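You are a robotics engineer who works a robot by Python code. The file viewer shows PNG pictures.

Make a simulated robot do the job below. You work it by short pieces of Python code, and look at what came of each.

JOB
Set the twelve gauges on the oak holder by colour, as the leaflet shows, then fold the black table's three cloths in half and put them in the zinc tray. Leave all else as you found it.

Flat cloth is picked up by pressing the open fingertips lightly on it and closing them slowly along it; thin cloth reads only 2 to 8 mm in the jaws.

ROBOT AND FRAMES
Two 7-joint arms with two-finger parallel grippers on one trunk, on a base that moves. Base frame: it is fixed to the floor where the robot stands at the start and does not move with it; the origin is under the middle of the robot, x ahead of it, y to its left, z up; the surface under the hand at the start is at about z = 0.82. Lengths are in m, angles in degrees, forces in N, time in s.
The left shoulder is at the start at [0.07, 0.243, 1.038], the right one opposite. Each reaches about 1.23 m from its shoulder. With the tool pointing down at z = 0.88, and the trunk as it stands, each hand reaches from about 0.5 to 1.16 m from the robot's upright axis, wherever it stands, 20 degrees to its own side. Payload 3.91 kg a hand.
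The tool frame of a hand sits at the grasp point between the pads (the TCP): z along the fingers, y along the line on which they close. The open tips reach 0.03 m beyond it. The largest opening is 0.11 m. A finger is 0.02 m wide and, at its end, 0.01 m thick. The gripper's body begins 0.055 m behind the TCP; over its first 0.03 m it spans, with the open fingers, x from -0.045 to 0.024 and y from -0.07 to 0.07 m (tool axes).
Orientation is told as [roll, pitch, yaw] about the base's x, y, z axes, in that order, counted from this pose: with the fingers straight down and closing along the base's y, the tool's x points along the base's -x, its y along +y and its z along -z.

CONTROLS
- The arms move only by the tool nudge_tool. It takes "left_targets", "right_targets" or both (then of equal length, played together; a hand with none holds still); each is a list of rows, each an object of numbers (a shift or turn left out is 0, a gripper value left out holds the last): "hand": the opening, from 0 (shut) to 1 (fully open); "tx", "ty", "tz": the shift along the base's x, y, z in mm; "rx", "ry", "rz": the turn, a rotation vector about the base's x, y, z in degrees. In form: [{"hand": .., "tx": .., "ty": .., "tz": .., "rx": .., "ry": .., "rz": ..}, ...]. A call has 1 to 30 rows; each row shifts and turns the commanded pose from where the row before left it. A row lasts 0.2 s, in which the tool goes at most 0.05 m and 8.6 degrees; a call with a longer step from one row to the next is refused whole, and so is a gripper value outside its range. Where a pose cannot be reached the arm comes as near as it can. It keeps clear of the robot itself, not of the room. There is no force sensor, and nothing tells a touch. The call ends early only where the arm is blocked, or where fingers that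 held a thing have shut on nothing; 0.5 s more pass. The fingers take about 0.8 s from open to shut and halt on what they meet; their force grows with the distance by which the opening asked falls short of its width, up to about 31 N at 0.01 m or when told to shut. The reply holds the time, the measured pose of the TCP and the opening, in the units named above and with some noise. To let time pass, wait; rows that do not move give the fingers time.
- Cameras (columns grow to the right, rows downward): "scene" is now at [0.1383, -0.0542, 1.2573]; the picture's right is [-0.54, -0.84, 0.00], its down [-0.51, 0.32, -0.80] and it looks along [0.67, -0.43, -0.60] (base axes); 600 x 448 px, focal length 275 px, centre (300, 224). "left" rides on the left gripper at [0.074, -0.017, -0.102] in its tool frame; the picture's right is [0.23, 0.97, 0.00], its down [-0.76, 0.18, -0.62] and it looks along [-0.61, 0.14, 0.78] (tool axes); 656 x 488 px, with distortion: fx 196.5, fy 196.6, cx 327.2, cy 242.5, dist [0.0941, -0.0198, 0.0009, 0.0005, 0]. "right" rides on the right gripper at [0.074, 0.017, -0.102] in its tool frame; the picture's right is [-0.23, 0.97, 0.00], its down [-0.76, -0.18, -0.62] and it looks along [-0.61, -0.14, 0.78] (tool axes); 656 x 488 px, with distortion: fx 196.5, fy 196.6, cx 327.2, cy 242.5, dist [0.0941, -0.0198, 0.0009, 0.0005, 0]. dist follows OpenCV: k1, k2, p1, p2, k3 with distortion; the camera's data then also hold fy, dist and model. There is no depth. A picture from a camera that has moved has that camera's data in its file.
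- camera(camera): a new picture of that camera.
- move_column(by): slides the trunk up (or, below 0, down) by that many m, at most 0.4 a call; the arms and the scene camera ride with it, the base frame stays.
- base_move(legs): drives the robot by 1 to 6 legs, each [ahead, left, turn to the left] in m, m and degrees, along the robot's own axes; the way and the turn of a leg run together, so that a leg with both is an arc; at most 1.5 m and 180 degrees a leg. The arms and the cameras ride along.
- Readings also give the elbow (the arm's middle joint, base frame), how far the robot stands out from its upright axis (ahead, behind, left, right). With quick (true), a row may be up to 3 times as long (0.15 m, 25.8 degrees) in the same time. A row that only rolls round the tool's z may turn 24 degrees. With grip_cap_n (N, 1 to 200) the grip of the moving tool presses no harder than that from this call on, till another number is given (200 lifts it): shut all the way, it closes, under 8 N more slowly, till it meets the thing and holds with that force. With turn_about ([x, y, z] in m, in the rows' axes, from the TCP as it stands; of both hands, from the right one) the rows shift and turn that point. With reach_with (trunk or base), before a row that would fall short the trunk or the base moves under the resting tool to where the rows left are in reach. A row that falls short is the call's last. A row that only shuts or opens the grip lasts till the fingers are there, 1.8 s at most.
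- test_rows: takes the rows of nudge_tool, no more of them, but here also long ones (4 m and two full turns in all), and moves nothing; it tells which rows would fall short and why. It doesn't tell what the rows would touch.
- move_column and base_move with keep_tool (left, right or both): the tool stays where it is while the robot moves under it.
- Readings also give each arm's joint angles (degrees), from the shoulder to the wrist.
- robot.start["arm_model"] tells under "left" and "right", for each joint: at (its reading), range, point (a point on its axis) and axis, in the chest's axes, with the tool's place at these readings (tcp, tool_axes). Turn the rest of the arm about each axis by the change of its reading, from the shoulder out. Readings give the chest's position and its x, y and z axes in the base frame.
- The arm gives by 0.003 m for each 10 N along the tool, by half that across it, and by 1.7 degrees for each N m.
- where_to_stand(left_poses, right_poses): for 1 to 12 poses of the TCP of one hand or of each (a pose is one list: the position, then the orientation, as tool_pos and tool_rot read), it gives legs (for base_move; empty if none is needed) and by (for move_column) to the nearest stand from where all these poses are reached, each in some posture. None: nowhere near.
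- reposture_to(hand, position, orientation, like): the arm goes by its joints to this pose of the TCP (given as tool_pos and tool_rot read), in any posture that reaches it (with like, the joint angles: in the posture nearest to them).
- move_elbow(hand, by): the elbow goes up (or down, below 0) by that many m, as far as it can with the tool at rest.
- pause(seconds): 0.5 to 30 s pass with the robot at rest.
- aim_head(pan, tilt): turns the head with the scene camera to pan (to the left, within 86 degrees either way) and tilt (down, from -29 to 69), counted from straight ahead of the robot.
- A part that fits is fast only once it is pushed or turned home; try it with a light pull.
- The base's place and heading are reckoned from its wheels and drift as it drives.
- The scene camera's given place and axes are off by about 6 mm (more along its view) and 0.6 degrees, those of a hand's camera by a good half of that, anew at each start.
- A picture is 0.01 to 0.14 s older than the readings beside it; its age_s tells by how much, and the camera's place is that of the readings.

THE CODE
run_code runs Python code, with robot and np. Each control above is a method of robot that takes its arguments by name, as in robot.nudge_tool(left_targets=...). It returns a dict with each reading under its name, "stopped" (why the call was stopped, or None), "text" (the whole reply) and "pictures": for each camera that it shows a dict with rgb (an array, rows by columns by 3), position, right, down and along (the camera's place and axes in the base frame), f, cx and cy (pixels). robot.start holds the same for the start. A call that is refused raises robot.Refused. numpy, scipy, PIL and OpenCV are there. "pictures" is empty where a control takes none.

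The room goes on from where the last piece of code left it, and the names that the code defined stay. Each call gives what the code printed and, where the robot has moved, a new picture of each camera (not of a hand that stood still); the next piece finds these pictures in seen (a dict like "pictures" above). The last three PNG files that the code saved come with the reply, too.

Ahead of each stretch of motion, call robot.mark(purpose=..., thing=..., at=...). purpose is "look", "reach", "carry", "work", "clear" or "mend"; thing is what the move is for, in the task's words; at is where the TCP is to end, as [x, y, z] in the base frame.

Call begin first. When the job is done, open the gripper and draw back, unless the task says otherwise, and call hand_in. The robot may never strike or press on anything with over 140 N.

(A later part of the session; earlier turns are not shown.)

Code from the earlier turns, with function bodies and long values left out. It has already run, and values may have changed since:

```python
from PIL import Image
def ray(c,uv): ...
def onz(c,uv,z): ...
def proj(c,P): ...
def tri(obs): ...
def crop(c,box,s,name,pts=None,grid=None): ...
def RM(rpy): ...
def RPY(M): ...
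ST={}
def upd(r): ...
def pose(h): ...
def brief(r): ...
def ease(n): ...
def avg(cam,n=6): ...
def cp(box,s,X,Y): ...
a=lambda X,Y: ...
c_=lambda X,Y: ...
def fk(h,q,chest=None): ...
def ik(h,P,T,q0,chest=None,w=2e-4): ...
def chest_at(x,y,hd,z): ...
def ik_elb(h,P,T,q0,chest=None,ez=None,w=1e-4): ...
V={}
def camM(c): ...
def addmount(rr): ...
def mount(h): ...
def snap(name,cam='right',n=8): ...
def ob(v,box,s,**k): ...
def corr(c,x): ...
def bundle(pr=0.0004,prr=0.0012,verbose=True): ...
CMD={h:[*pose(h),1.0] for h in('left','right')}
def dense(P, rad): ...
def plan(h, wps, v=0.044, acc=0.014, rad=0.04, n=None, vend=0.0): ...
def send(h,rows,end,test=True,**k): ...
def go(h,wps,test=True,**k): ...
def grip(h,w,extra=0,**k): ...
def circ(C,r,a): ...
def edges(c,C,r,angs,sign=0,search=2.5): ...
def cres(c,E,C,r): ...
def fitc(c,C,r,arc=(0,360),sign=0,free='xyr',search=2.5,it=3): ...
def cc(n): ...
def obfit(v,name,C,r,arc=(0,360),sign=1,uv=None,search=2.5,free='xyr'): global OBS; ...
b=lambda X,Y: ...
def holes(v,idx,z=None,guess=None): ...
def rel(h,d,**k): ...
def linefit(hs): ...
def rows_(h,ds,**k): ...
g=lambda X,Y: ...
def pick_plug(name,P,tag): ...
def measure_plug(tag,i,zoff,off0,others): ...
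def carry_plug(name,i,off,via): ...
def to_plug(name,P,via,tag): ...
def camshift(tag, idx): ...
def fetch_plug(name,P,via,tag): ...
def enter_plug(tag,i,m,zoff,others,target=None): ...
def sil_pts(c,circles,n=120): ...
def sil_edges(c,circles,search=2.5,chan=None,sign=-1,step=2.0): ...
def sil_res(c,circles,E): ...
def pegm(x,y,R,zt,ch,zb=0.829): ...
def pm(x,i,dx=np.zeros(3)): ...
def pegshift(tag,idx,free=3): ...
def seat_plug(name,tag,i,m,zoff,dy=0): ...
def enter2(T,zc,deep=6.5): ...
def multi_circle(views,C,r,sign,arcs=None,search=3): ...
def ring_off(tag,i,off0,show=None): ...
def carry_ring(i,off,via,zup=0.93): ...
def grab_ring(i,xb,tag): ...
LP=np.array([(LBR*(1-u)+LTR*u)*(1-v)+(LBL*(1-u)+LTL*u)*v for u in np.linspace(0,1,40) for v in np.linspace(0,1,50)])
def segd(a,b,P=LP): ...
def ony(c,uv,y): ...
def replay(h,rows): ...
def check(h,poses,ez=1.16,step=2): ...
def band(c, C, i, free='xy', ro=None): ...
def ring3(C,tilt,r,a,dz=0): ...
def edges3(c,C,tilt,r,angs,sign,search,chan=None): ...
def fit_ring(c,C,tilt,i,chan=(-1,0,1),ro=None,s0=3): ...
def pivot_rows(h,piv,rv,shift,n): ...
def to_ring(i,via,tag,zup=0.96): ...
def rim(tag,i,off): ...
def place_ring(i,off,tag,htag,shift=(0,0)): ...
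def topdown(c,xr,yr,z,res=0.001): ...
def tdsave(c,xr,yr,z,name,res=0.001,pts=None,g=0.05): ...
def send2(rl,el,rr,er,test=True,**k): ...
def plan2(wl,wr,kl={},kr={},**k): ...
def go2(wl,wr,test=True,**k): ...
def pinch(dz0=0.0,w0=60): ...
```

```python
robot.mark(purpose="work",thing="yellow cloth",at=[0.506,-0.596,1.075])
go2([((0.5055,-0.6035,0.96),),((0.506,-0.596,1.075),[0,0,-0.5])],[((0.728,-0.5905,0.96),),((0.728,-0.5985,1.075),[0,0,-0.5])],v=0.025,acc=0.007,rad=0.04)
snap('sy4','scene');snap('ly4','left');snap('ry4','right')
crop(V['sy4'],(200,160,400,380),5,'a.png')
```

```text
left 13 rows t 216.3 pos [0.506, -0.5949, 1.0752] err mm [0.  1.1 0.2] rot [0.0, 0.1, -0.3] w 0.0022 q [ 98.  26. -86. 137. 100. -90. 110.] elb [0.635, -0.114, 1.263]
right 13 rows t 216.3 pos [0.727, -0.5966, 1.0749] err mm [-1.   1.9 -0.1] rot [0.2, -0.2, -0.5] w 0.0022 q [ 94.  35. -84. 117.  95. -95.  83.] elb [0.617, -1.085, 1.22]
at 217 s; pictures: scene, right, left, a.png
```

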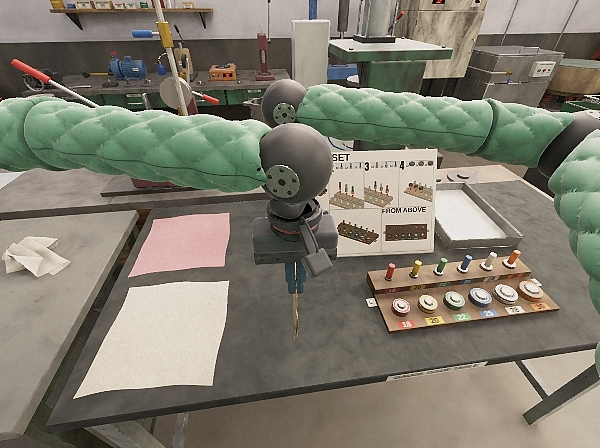

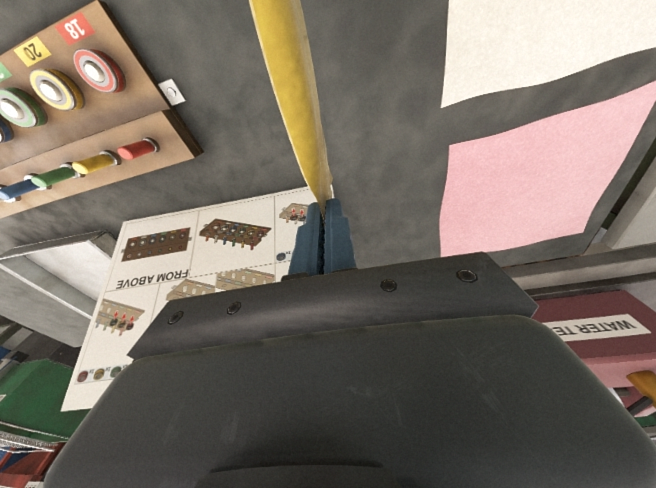

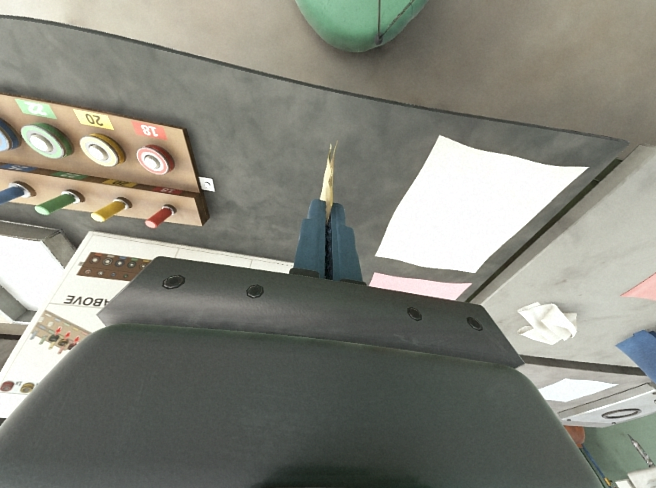

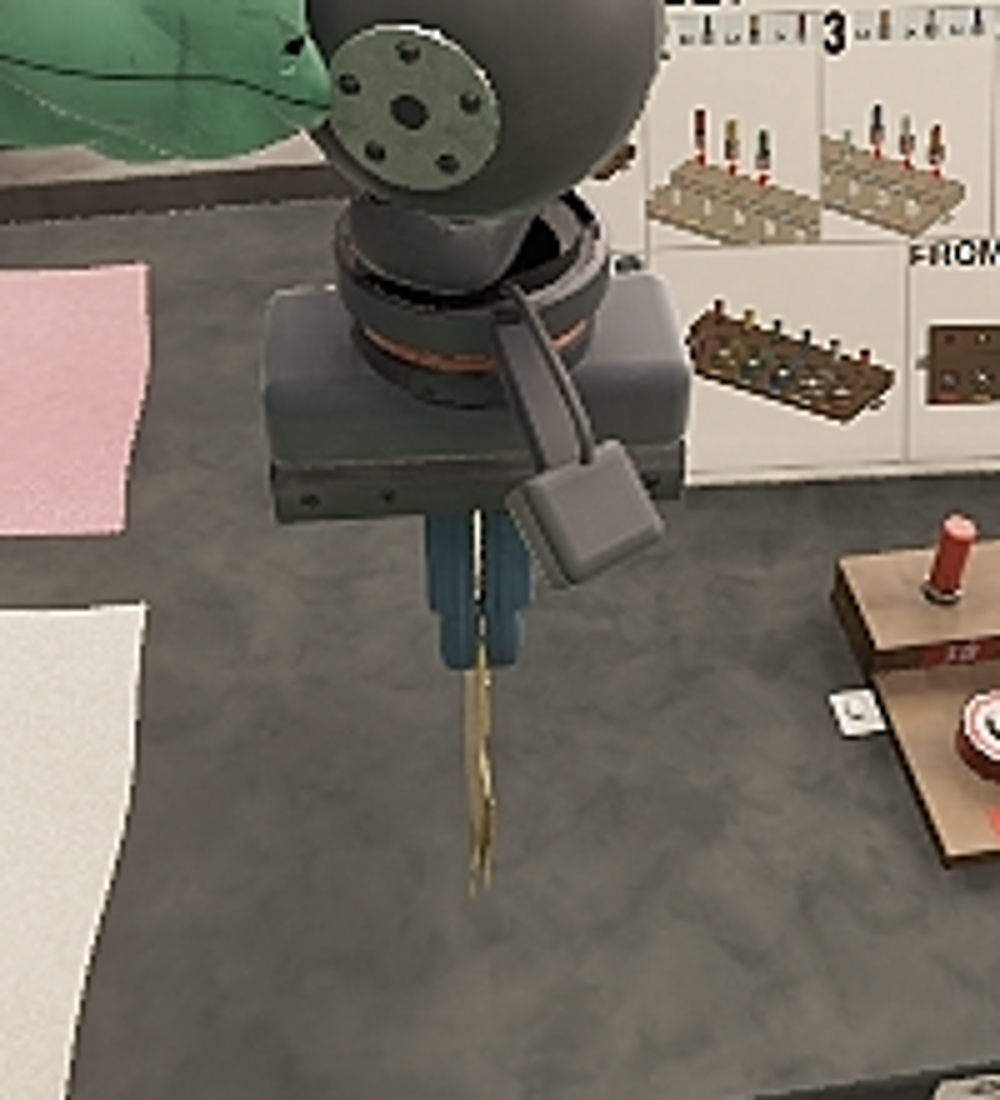

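```python
def drive(dx,dy):
    a=np.radians(ST['robot x, y, heading'][2]);b0=np.array(ST['robot x, y, heading'])
    r=upd(robot.base_move(legs=[[float(dx*np.cos(a)+dy*np.sin(a)),float(-dx*np.sin(a)+dy*np.cos(a)),0]]));brief(r)
    for h in('left','right'): CMD[h]=[*pose(h),CMD[h][2]]
    return r
robot.mark(purpose="carry",thing="yellow cloth",at=[0.844,-1.23,0.862])
drive(0.045,-0.60)
snap('sy5','scene');snap('ly5','left');snap('ry5','right')
tdsave(cc('ry5'),(0.70,1.2),(-1.42,-0.95),0.857,'a.png',0.0006)
tdsave(V['ly5'],(0.5,1.0),(-1.42,-0.95),0.857,'b.png',0.0006)
```

```text
t 220.4 stopped None
  left [0.5536, -1.1692, 1.075] [-0.1, 0.1, 0.8] w 0.0022 q [98.3, 26.4, -85.6, 137.5, 100.5, -90.0, 110.2] elb [0.674, -0.686, 1.263]
  right [0.7748, -1.1664, 1.0747] [0.1, -0.1, 0.6] w 0.0022 q [93.5, 34.7, -84.3, 116.6, 95.3, -95.3, 83.5] elb [0.675, -1.657, 1.22]
  base [0.1206, -1.154, 1.9] chest [0.1349, -1.1542, 1.1872]
at 222 s; pictures: scene, right, left, a.png, b.png
```

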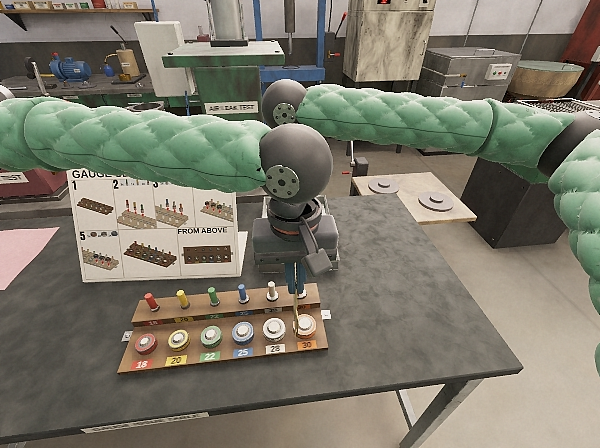

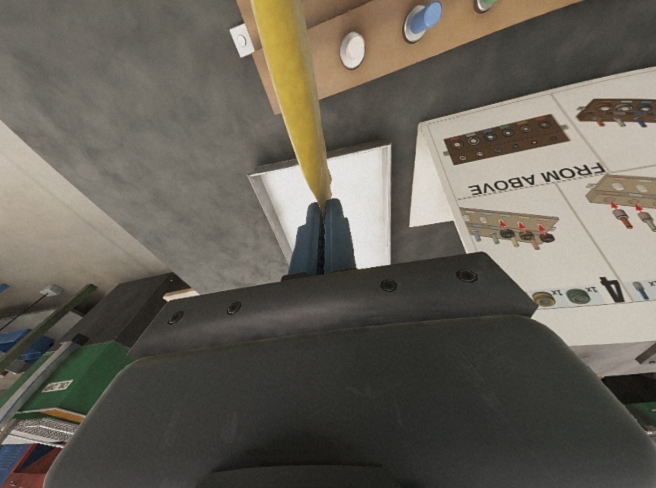

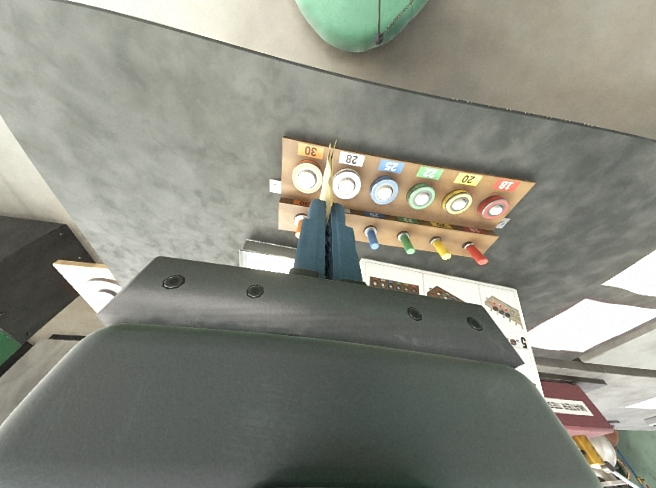

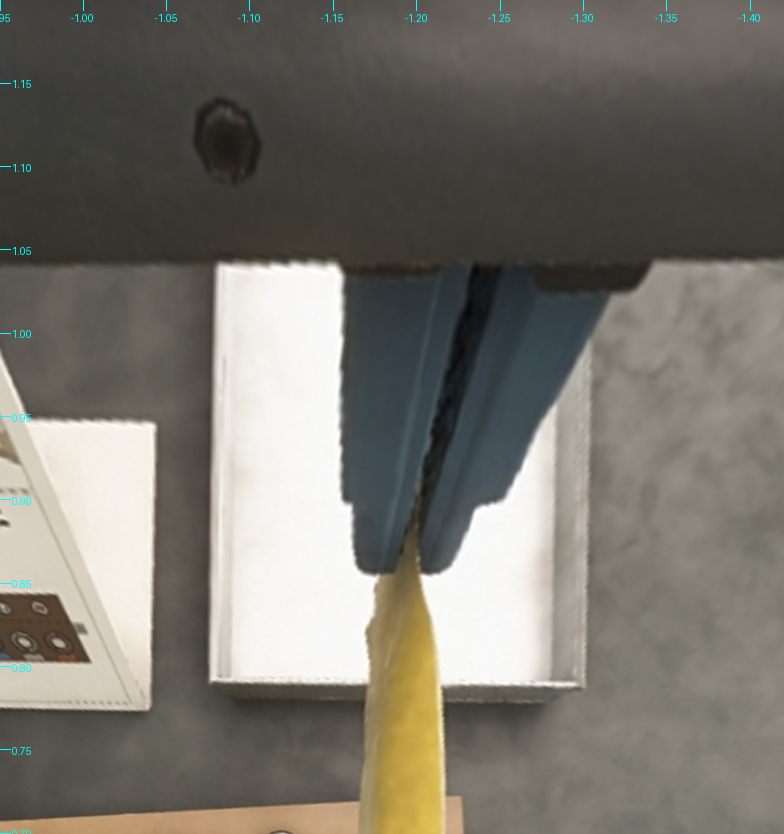

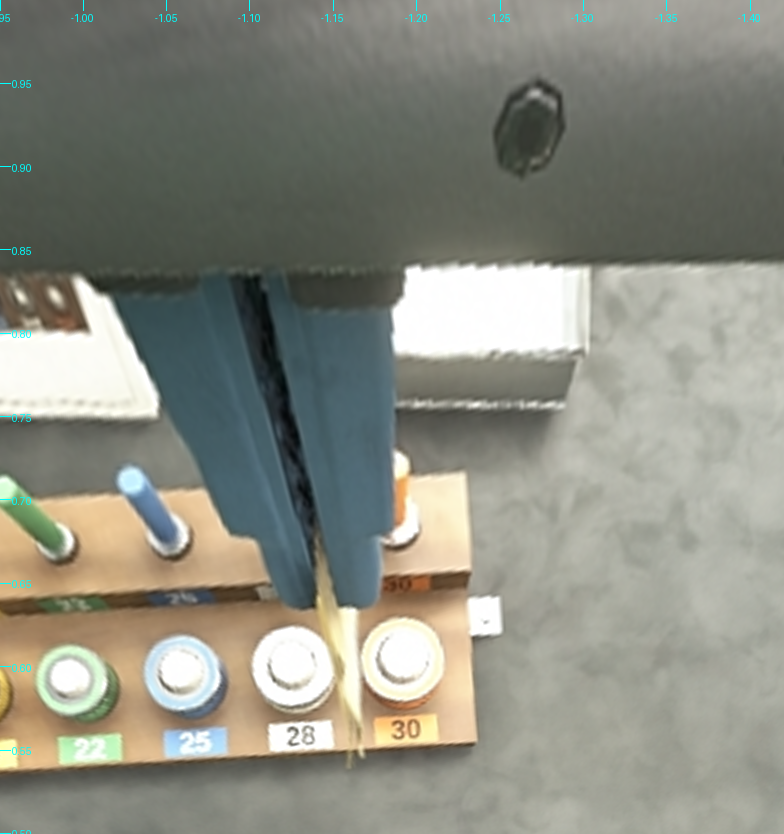

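```python
def tipw(x,y,z,roll,yaw=-1.0):
    T=RM([roll,0,yaw]);return (np.array([x,y,z])-0.03*T[:,2],T)
def pair(xc,y,z,roll,sp=0.221,yaw=-1.0):
    d=np.array([np.cos(np.radians(yaw)),np.sin(np.radians(yaw))])*sp/2
    return tipw(xc-d[0],y-d[1],z,roll,yaw),tipw(xc+d[0],y+d[1],z,roll,yaw)
def pairs(L,**k):
    ps=[pair(*a,**k) for a in L];return [p_[0] for p_ in ps],[p_[1] for p_ in ps]
def lock2(wl,wr,**k):
    # plan the left hand, and give the right hand the same timing so that the spacing stays
    rl,el=plan('left',wl,**k);rr,er=plan('right',wr,n=len(rl),**k)
    pl=replay('left',rl);pr=replay('right',rr);sp=[np.linalg.norm(a[0]-b[0]) for a,b in zip(pl,pr)];print('spacing',np.round([min(sp),max(sp)],4),len(rl))
    return rl,el,rr,er
SP=np.linalg.norm(CMD['left'][0]-CMD['right'][0]);print(SP)
ZF=0.823
wl,wr=pairs([(0.93,-1.15,1.035,4),(0.957,-1.115,ZF+0.125,10)],sp=SP)
a=lock2(wl,wr,v=0.035,acc=0.006,rad=0.06)
FO=np.array(ST['right_tool_pos'])-fk('right',ST['right_joint angles'])[0];LP=LP+np.array([0.002,-0.006,0])
check('right',replay('right',a[2]),1.17,4);FO=np.array(ST['left_tool_pos'])-fk('left',ST['left_joint angles'])[0];check('left',replay('left',a[0]),1.2,4)
robot.mark(purpose="carry",thing="yellow cloth",at=[0.846,-1.245,0.862])
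send2(*a)
snap('sy6','scene');crop(V['sy6'],(190,120,390,320),5,'a.png')
```

```text
0.22121792422857608
spacing [0.2211 0.2213] 16
[ 0.822 -1.164  1.073] [  87.   33.  -77.  110.   92. -100.   79.] e 0.000 forearm 0.247 hand 0.162 cam 0.243
[ 0.949 -1.158  1.068] [ 87.  28. -77.  92.  89. -99.  66.] e 0.000 forearm 0.224 hand 0.140 cam 0.162
[ 1.054 -1.138  1.02 ] [ 87.  22. -82.  74.  90. -90.  55.] e 0.000 forearm 0.225 hand 0.180 cam 0.124
[ 1.068 -1.122  0.978] [ 87.  20. -87.  71.  93. -83.  54.] e 0.000 forearm 0.210 hand 0.187 cam 0.112
[ 0.601 -1.166  1.073] [ 91.  27. -80. 133.  98. -98. 105.] e 0.000 forearm 0.262 hand 0.306 cam 0.421
[ 0.728 -1.157  1.068] [ 91.  28. -82. 119.  95. -99.  89.] e 0.000 forearm 0.256 hand 0.208 cam 0.313
[ 0.833 -1.134  1.02 ] [ 92.  27. -89. 106.  90. -98.  76.] e 0.000 forearm 0.171 hand 0.120 cam 0.204
[ 0.846 -1.118  0.978] [ 92.  27. -94. 105.  88. -96.  75.] e 0.000 forearm 0.139 hand 0.097 cam 0.170
left 16 rows t 226.5 pos [0.8466, -1.1199, 0.9774] err mm [ 0.3 -1.6 -0.1] rot [9.8, -0.1, -0.9] w 0.0022 q [ 93.  27. -95. 105.  88. -95.  75.] elb [0.6749, -0.679, 1.212]
right 16 rows t 226.5 pos [1.067, -1.1247, 0.9773] err mm [-0.5 -2.6 -0.2] rot [10.1, -0.1, -1.0] w 0.0022 q [ 86.  21. -84.  72.  90. -84.  54.] elb [0.724, -1.535, 1.153]
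at 227 s; pictures: scene, right, left, a.png
```

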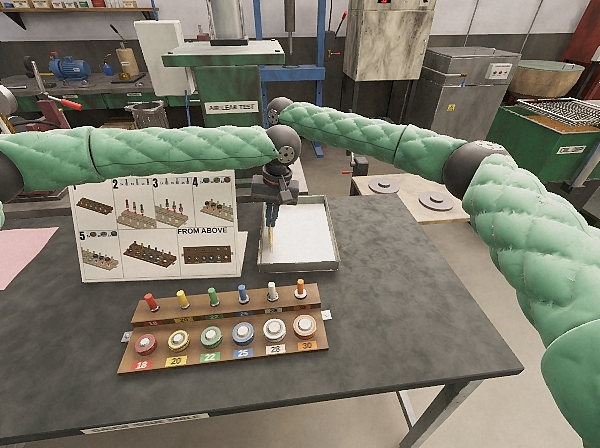

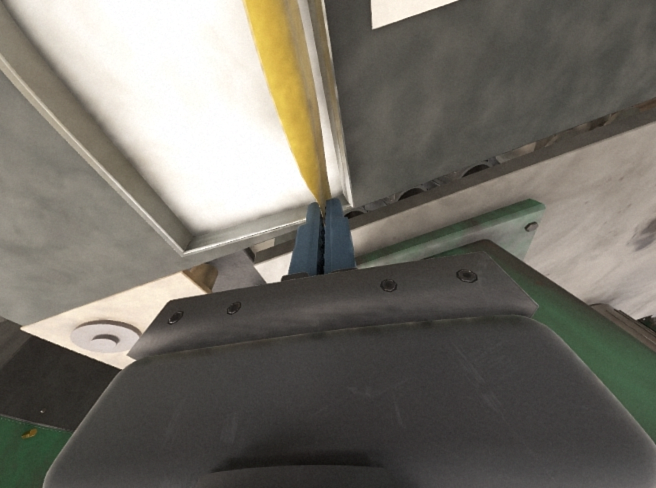

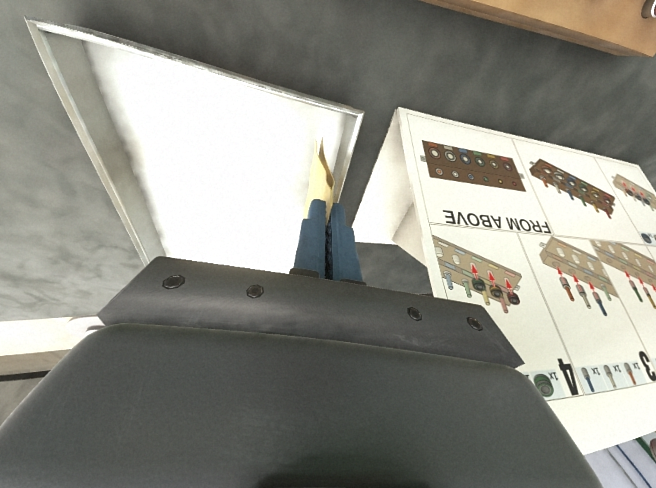

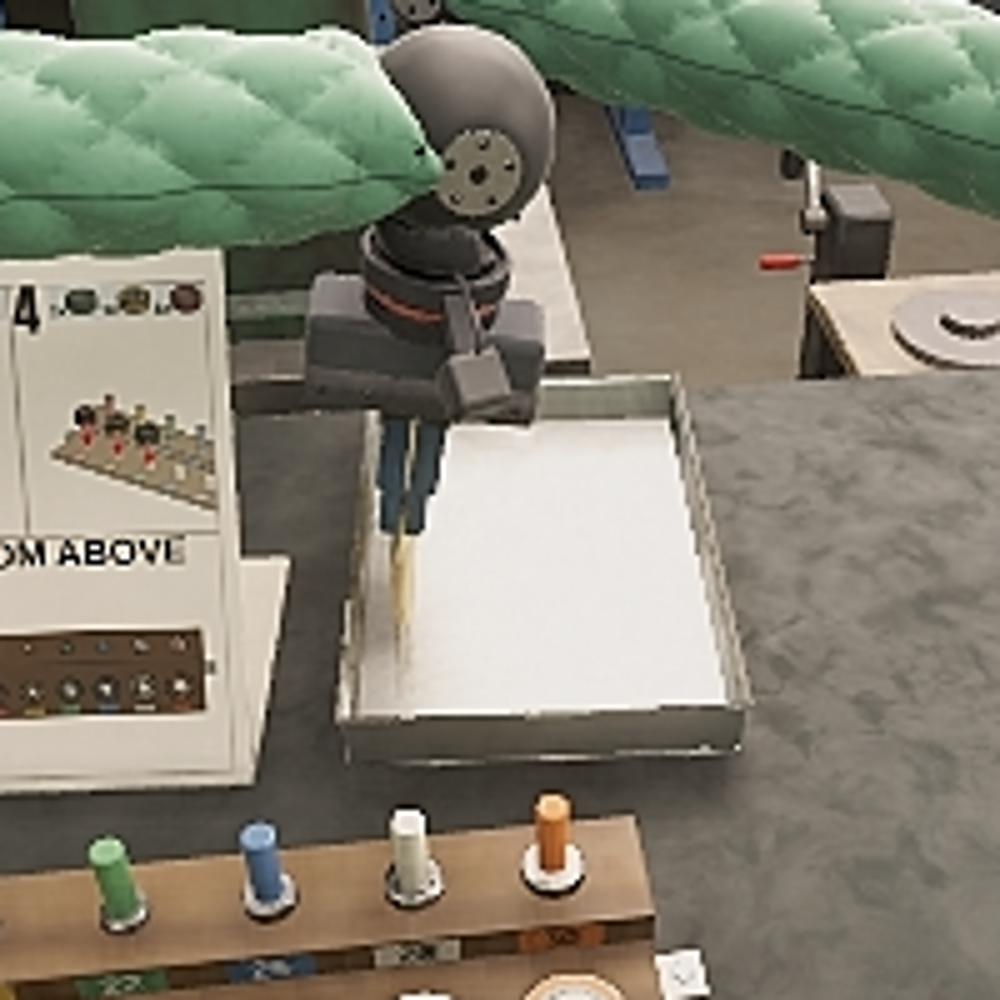

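```python
wl,wr=pairs([(0.957,-1.135,ZF+0.098,14),(0.957,-1.187,ZF+0.052,22),(0.957,-1.231,ZF+0.011,30)],sp=SP)
a=lock2(wl,wr,v=0.02,acc=0.006,rad=0.03)
robot.mark(purpose="carry",thing="yellow cloth",at=[float(t) for t in a[1][0]])
send2(*a)
snap('sy7','scene');snap('ly7','left');snap('ry7','right');crop(V['sy7'],(230,150,390,290),7,'a.png')
```

```text
spacing [0.2212 0.2212] 12
left 12 rows t 230.7 pos [0.8464, -1.2462, 0.8599] err mm [ 0.3 -2.1 -0.1] rot [29.9, -0.1, -1.0] w 0.0022 q [  92.    5. -109.   90.   87. -101.   81.] elb [0.726, -0.876, 1.193]
right 12 rows t 230.7 pos [1.0675, -1.2511, 0.8598] err mm [ 0.2 -3.2 -0.2] rot [29.9, 0.0, -0.9] w 0.0022 q [ 73.  34. -77.  76.  98. -69.  38.] elb [0.66, -1.651, 1.054]
at 231 s; pictures: scene, right, left, a.png
```

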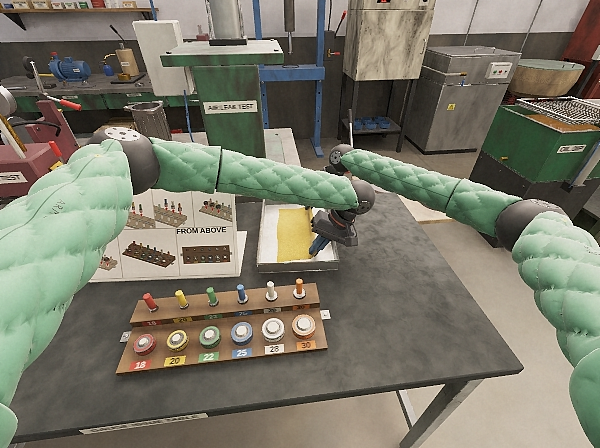

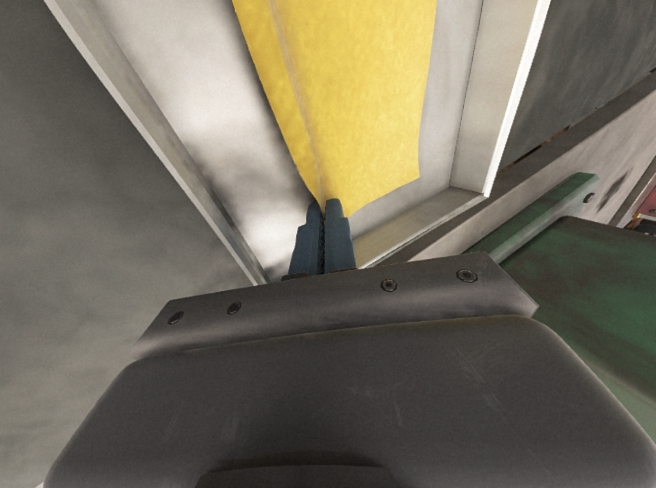

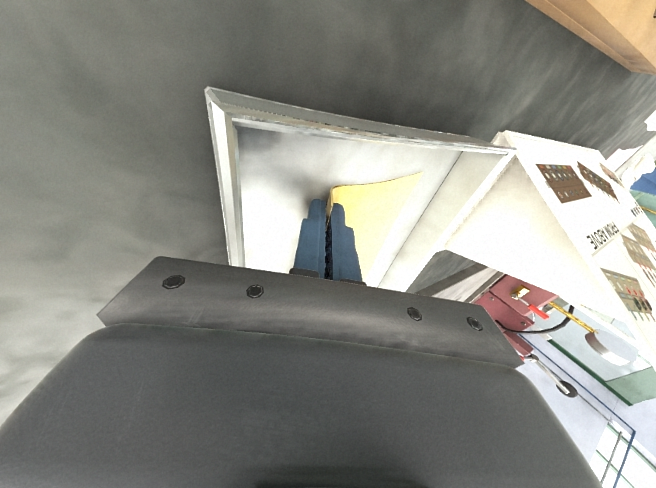

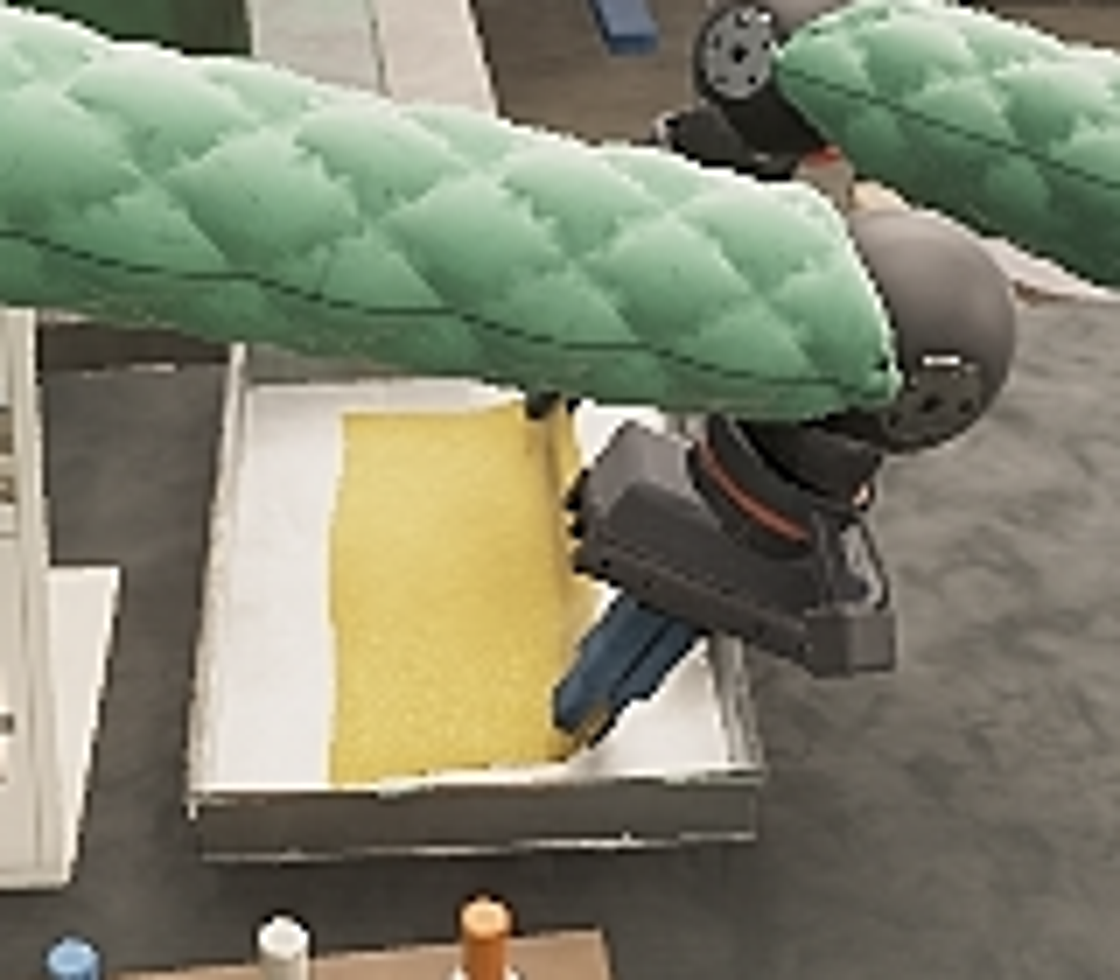

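```python
def release2():
    rows=[dict(hand=16/110,tz=1.5),dict(tz=1.0),dict(),dict(ty=-4,tz=5),dict(ty=-8,tz=11),dict(ty=-8,tz=15),dict(ty=-5,tz=15),dict(ty=-2,tz=8)]
    d=np.array([0,sum(r_.get('ty',0) for r_ in rows),sum(r_.get('tz',0) for r_ in rows)])/1e3
    return rows,d
rows,d=release2()
robot.mark(purpose="clear",thing="yellow cloth",at=[float(t) for t in CMD['left'][0]+d])
send2([dict(r_) for r_ in rows],[CMD['left'][0]+d,CMD['left'][1],16/110],[dict(r_) for r_ in rows],[CMD['right'][0]+d,CMD['right'][1],16/110])
snap('sy8','scene');snap('ly8','left');snap('ry8','right');crop(V['sy8'],(230,150,390,290),7,'a.png')
```

```text
left 8 rows t 232.9 pos [0.8461, -1.2734, 0.9163] err mm [-0.  -2.3 -0.2] rot [29.9, 0.0, -1.0] w 0.0161 q [  97.    3. -109.   89.   93. -101.   81.] elb [0.725, -0.901, 1.244]
right 8 rows t 232.9 pos [1.0676, -1.2778, 0.9161] err mm [ 0.3 -2.9 -0.4] rot [29.9, 0.1, -0.9] w 0.0161 q [ 75.  36. -76.  78.  99. -72.  39.] elb [0.654, -1.671, 1.079]
at 233 s; pictures: scene, right, left, a.png
```

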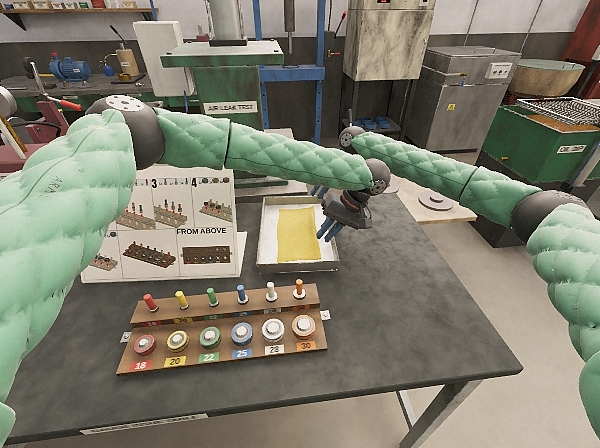

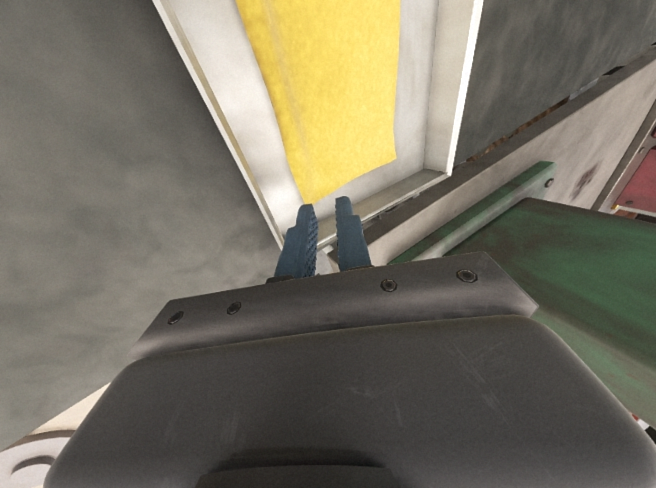

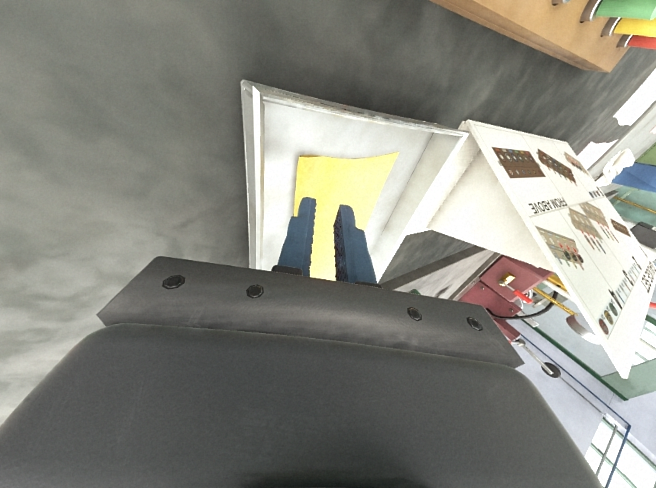

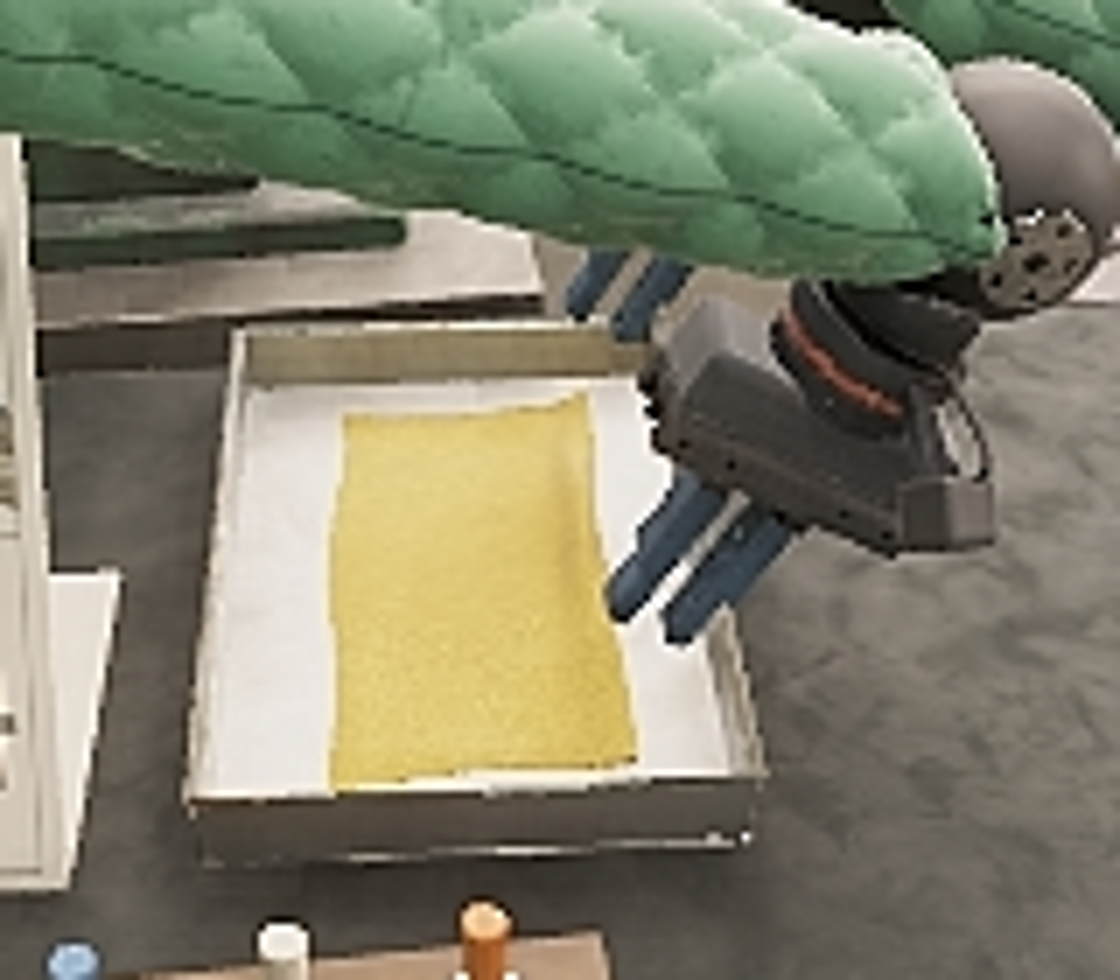

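```python
a1=topdown(cc('ry8'),(0.76,1.15),(-1.33,-1.05),0.826,0.0005);a2=topdown(V['ly8'],(0.76,1.15),(-1.33,-1.05),0.826,0.0005)
Image.fromarray(np.hstack([a1,a2])).save('a.png')
robot.mark(purpose="reach",thing="white cloth",at=[0.488,-0.30,0.85])
L=CMD['left'][0];R_=CMD['right'][0]
wl=[((L[0]-0.02,L[1],0.99),[22,0,0],0.03),((0.542,-1.194,1.0),[0,0,0],0.06)]
wr=[((R_[0]-0.02,R_[1],0.99),[22,0,0],0.03),((0.765,-1.194,1.0),[0,0,0],0.06)]
send2(*lock2(wl,wr,rad=0.06))
snap('sy9','scene');snap('ry9','right')
tdsave(cc('ry9'),(0.76,1.15),(-1.33,-1.05),0.826,'b.png',0.0005)
drive(-0.05,0.895)
snap('sw0','scene');snap('lw0','left');snap('rw0','right')
a1=topdown(V['lw0'],(0.40,0.82),(-0.5,-0.1),0.8212,0.0005);a2=topdown(cc('rw0'),(0.50,0.92),(-0.5,-0.1),0.8195,0.0005)
Image.fromarray(np.hstack([a1,a2])).save('c.png')
```

```text
spacing [0.2212 0.223 ] 12
left 12 rows t 235.9 pos [0.5421, -1.1968, 1.0] err mm [ 0.1 -2.8  0. ] rot [0.3, -0.1, -0.1] w 0.06 q [ 98.  22. -96. 137.  92. -83. 113.] elb [0.691, -0.727, 1.26]
right 12 rows t 235.9 pos [0.7647, -1.1967, 1.0006] err mm [-0.3 -2.7  0.6] rot [0.0, -0.2, -0.2] w 0.06 q [ 87.  38. -86. 120.  89. -93.  84.] elb [0.658, -1.686, 1.173]
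t 241.0 stopped None
  left [0.4914, -0.2866, 0.9998] [0.0, 0.0, -0.2] w 0.06 q [98.0, 22.0, -96.1, 137.5, 92.2, -82.6, 113.0] elb [0.64, 0.185, 1.258]
  right [0.7138, -0.2879, 1.0004] [0.0, -0.2, -0.3] w 0.06 q [87.4, 38.5, -86.2, 119.9, 88.6, -92.9, 83.5] elb [0.606, -0.777, 1.172]
  base [0.0717, -0.2436, 1.7] chest [0.084, -0.2454, 1.1898]
Traceback (most recent call last):
  File "code71", line 14, in <module>
    Image.fromarray(np.hstack([a1,a2])).save('c.png')
                    ~~~~~~~~~^^^^^^^^^
ValueError: all the input array dimensions except for the concatenation axis must match exactly, but along dimension 0, the array at index 0 has size 840 and the array at index 1 has size 841
at 241 s; pictures: scene, right, left, a.png, b.png
```

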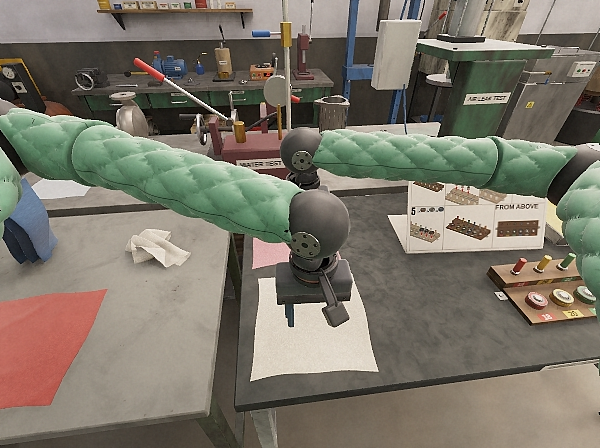

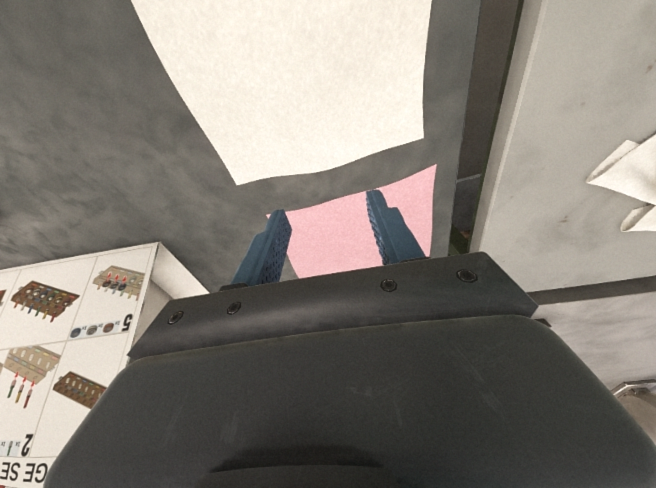

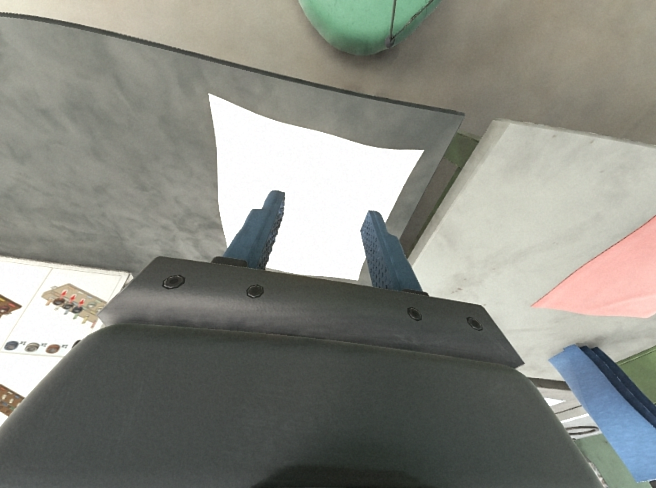

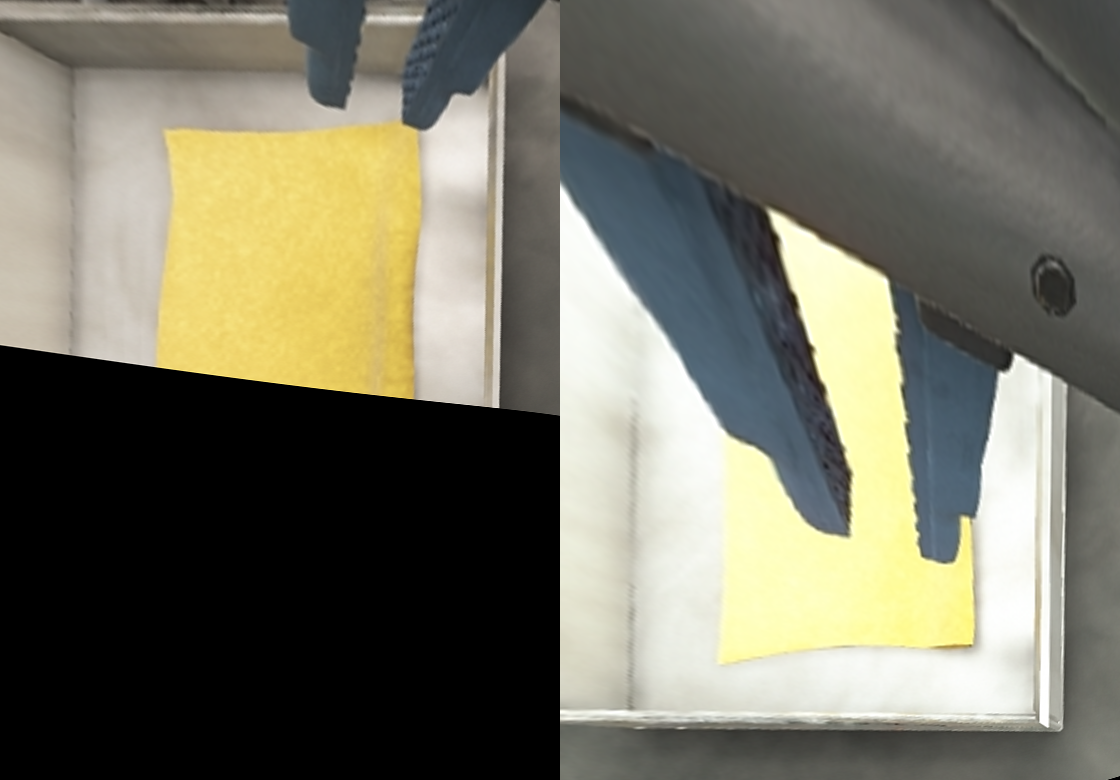

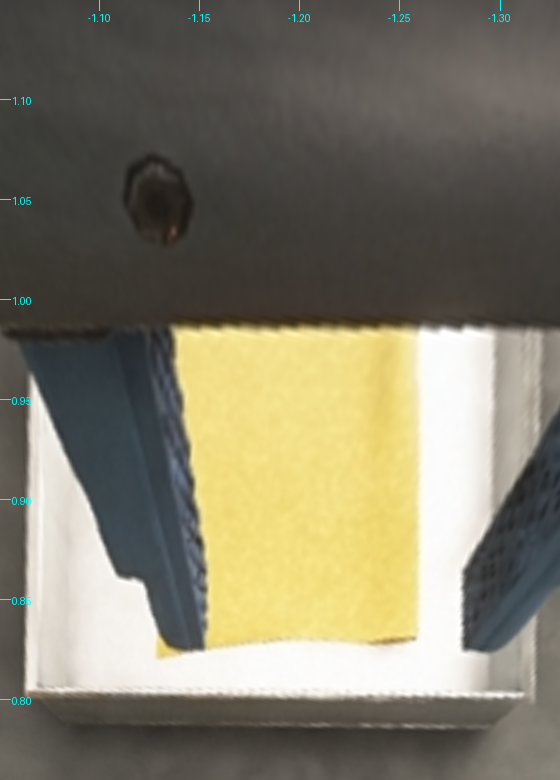

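```python
def side(a,b,name):
    n=min(len(a),len(b));Image.fromarray(np.hstack([a[:n],b[:n]])).save(name)
side(a1,a2,'a.png')
cl=V['lw0'];cr=cc('rw0')
N1,N2=onz(cl,(208,94),0.8205),onz(cl,(423,150),0.8205);F1,F2=onz(cr,(236,185),0.8195),onz(cr,(423,138),0.8195)
print(N1,N2,np.linalg.norm(N1-N2),(N1+N2)/2,F1,F2,np.linalg.norm(F1-F2),(F1+F2)/2)
print('yellow check', onz(V['ly1'],(181,113),0.8205),onz(V['ly1'],(463,179),0.8205), 'after pinch',onz(V['ly3'],(163,141),0.8205),onz(V['ly3'],(475,205),0.8205),onz(V['ly3'],(330,188),0.822),V['ly3']['tcp'])
print(onz(cc('ry3'),(216,249),0.8195),onz(cc('ry3'),(473,197),0.8195),V['ry3']['tcp'])
```

```text
[ 0.4614 -0.4278  0.8205] [ 0.4582 -0.1666  0.8205] 0.2612571291304822 [ 0.4598 -0.2972  0.8205] [ 0.7256 -0.4267  0.8195] [ 0.7249 -0.1668  0.8195] 0.25986259572257137 [ 0.7252 -0.2968  0.8195]
yellow check [ 0.488  -0.7353  0.8205] [ 0.4668 -0.4735  0.8205] after pinch [ 0.4875 -0.7091  0.8205] [ 0.4697 -0.5017  0.8205] [ 0.4849 -0.6068  0.822 ] [ 0.5045 -0.6029  0.8519]
[ 0.7499 -0.6881  0.8195] [ 0.7353 -0.4845  0.8195] [ 0.7278 -0.5881  0.8516]
at 241 s; pictures: a.png
```

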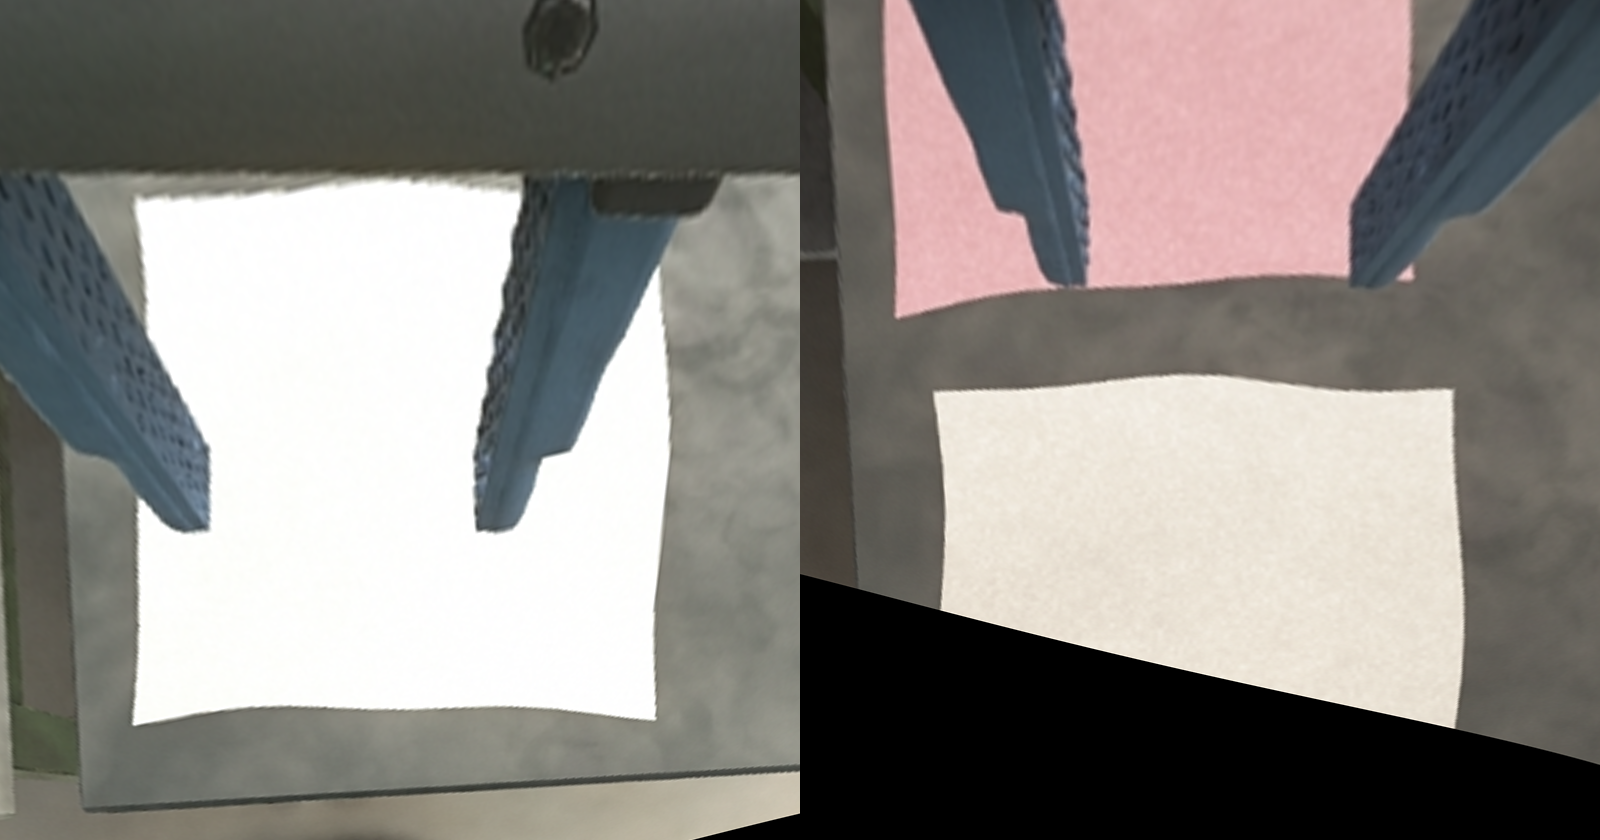

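```python
robot.mark(purpose="reach",thing="white cloth",at=[0.4875,-0.296,0.849])
go2([((0.4875,-0.296,0.92),[0,0,0.1]),((0.4875,-0.296,0.849),)],[((0.711,-0.2975,0.92),[0,0,0.1]),((0.711,-0.2975,0.849),)],v=0.035,acc=0.006,rad=0.04)
ez=[ST[h+'_tool_pos'][2]-0.849 for h in('left','right')];print(ez)
assert all(0.001<e<0.005 for e in ez) and all(np.abs(np.array(ST[h+'_tool_pos'][:2])-CMD[h][0][:2]).max()<0.004 for h in('left','right'))
robot.mark(purpose="work",thing="white cloth",at=[0.4875,-0.296,0.849])
pinch()
```

```text
left 10 rows t 243.3 pos [0.4872, -0.2951, 0.8519] err mm [-0.3  0.9  2.9] rot [-0.1, -0.1, -0.1] w 0.06 q [  88.   19. -108.  134.   75.  -78.  115.] elb [0.651, 0.162, 1.157]
right 10 rows t 243.3 pos [0.7102, -0.2973, 0.8515] err mm [-0.8  0.2  2.5] rot [0.0, -0.1, 0.1] w 0.06 q [ 78.  39. -93. 118.  77. -86.  82.] elb [0.593, -0.783, 1.095]
[0.0029000000000000137, 0.0025000000000000577]
left 10 rows t 252.1 pos [0.4873, -0.2954, 0.8519] err mm [-0.2  0.6  2.9] rot [-0.2, 0.0, 0.1] w 0.0022 q [  88.   19. -108.  134.   75.  -78.  115.] elb [0.651, 0.163, 1.156]
right 10 rows t 252.1 pos [0.7101, -0.2973, 0.8515] err mm [-0.9  0.2  2.5] rot [0.2, -0.2, 0.2] w 0.0031 q [ 78.  39. -93. 118.  76. -85.  82.] elb [0.593, -0.784, 1.094]
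at 252 s; pictures: scene, right, left
```

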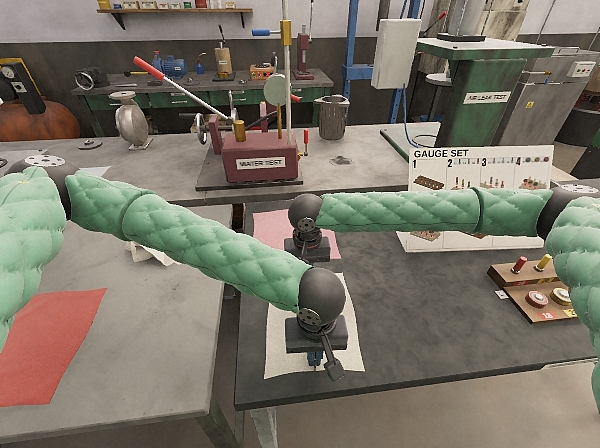

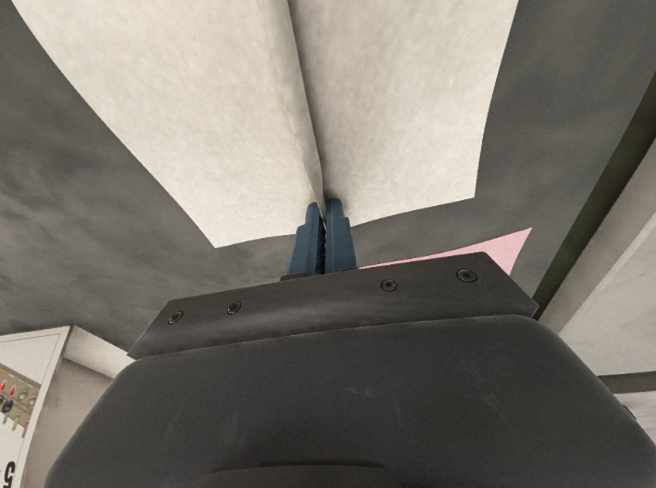

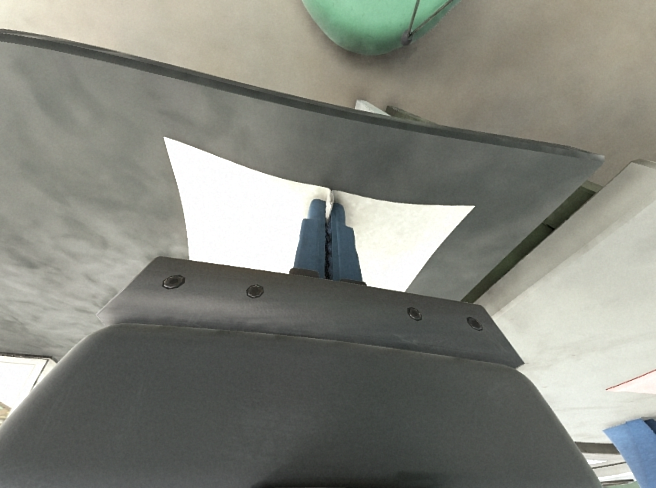

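```python
robot.mark(purpose="work",thing="white cloth",at=[0.4885,-0.296,1.075])
go2([((0.488,-0.296,0.96),),((0.4885,-0.294,1.075),[0,0,-1])],[((0.7105,-0.2975,0.96),),((0.711,-0.298,1.075),[0,0,-1])],v=0.025,acc=0.007,rad=0.04)
snap('sw4','scene');crop(V['sw4'],(220,180,420,400),4,'a.png')
```

```text
left 13 rows t 255.7 pos [0.488, -0.2923, 1.0742] err mm [-0.5  1.7 -0.8] rot [-0.2, -0.1, -0.9] w 0.0022 q [103.  22. -89. 136. 102. -85. 112.] elb [0.631, 0.184, 1.303]
right 13 rows t 255.7 pos [0.711, -0.2968, 1.0741] err mm [ 0.   1.2 -0.9] rot [-0.3, 0.0, -0.8] w 0.0022 q [ 92.  39. -82. 120.  95. -97.  84.] elb [0.603, -0.782, 1.207]
at 256 s; pictures: scene, right, left, a.png
```

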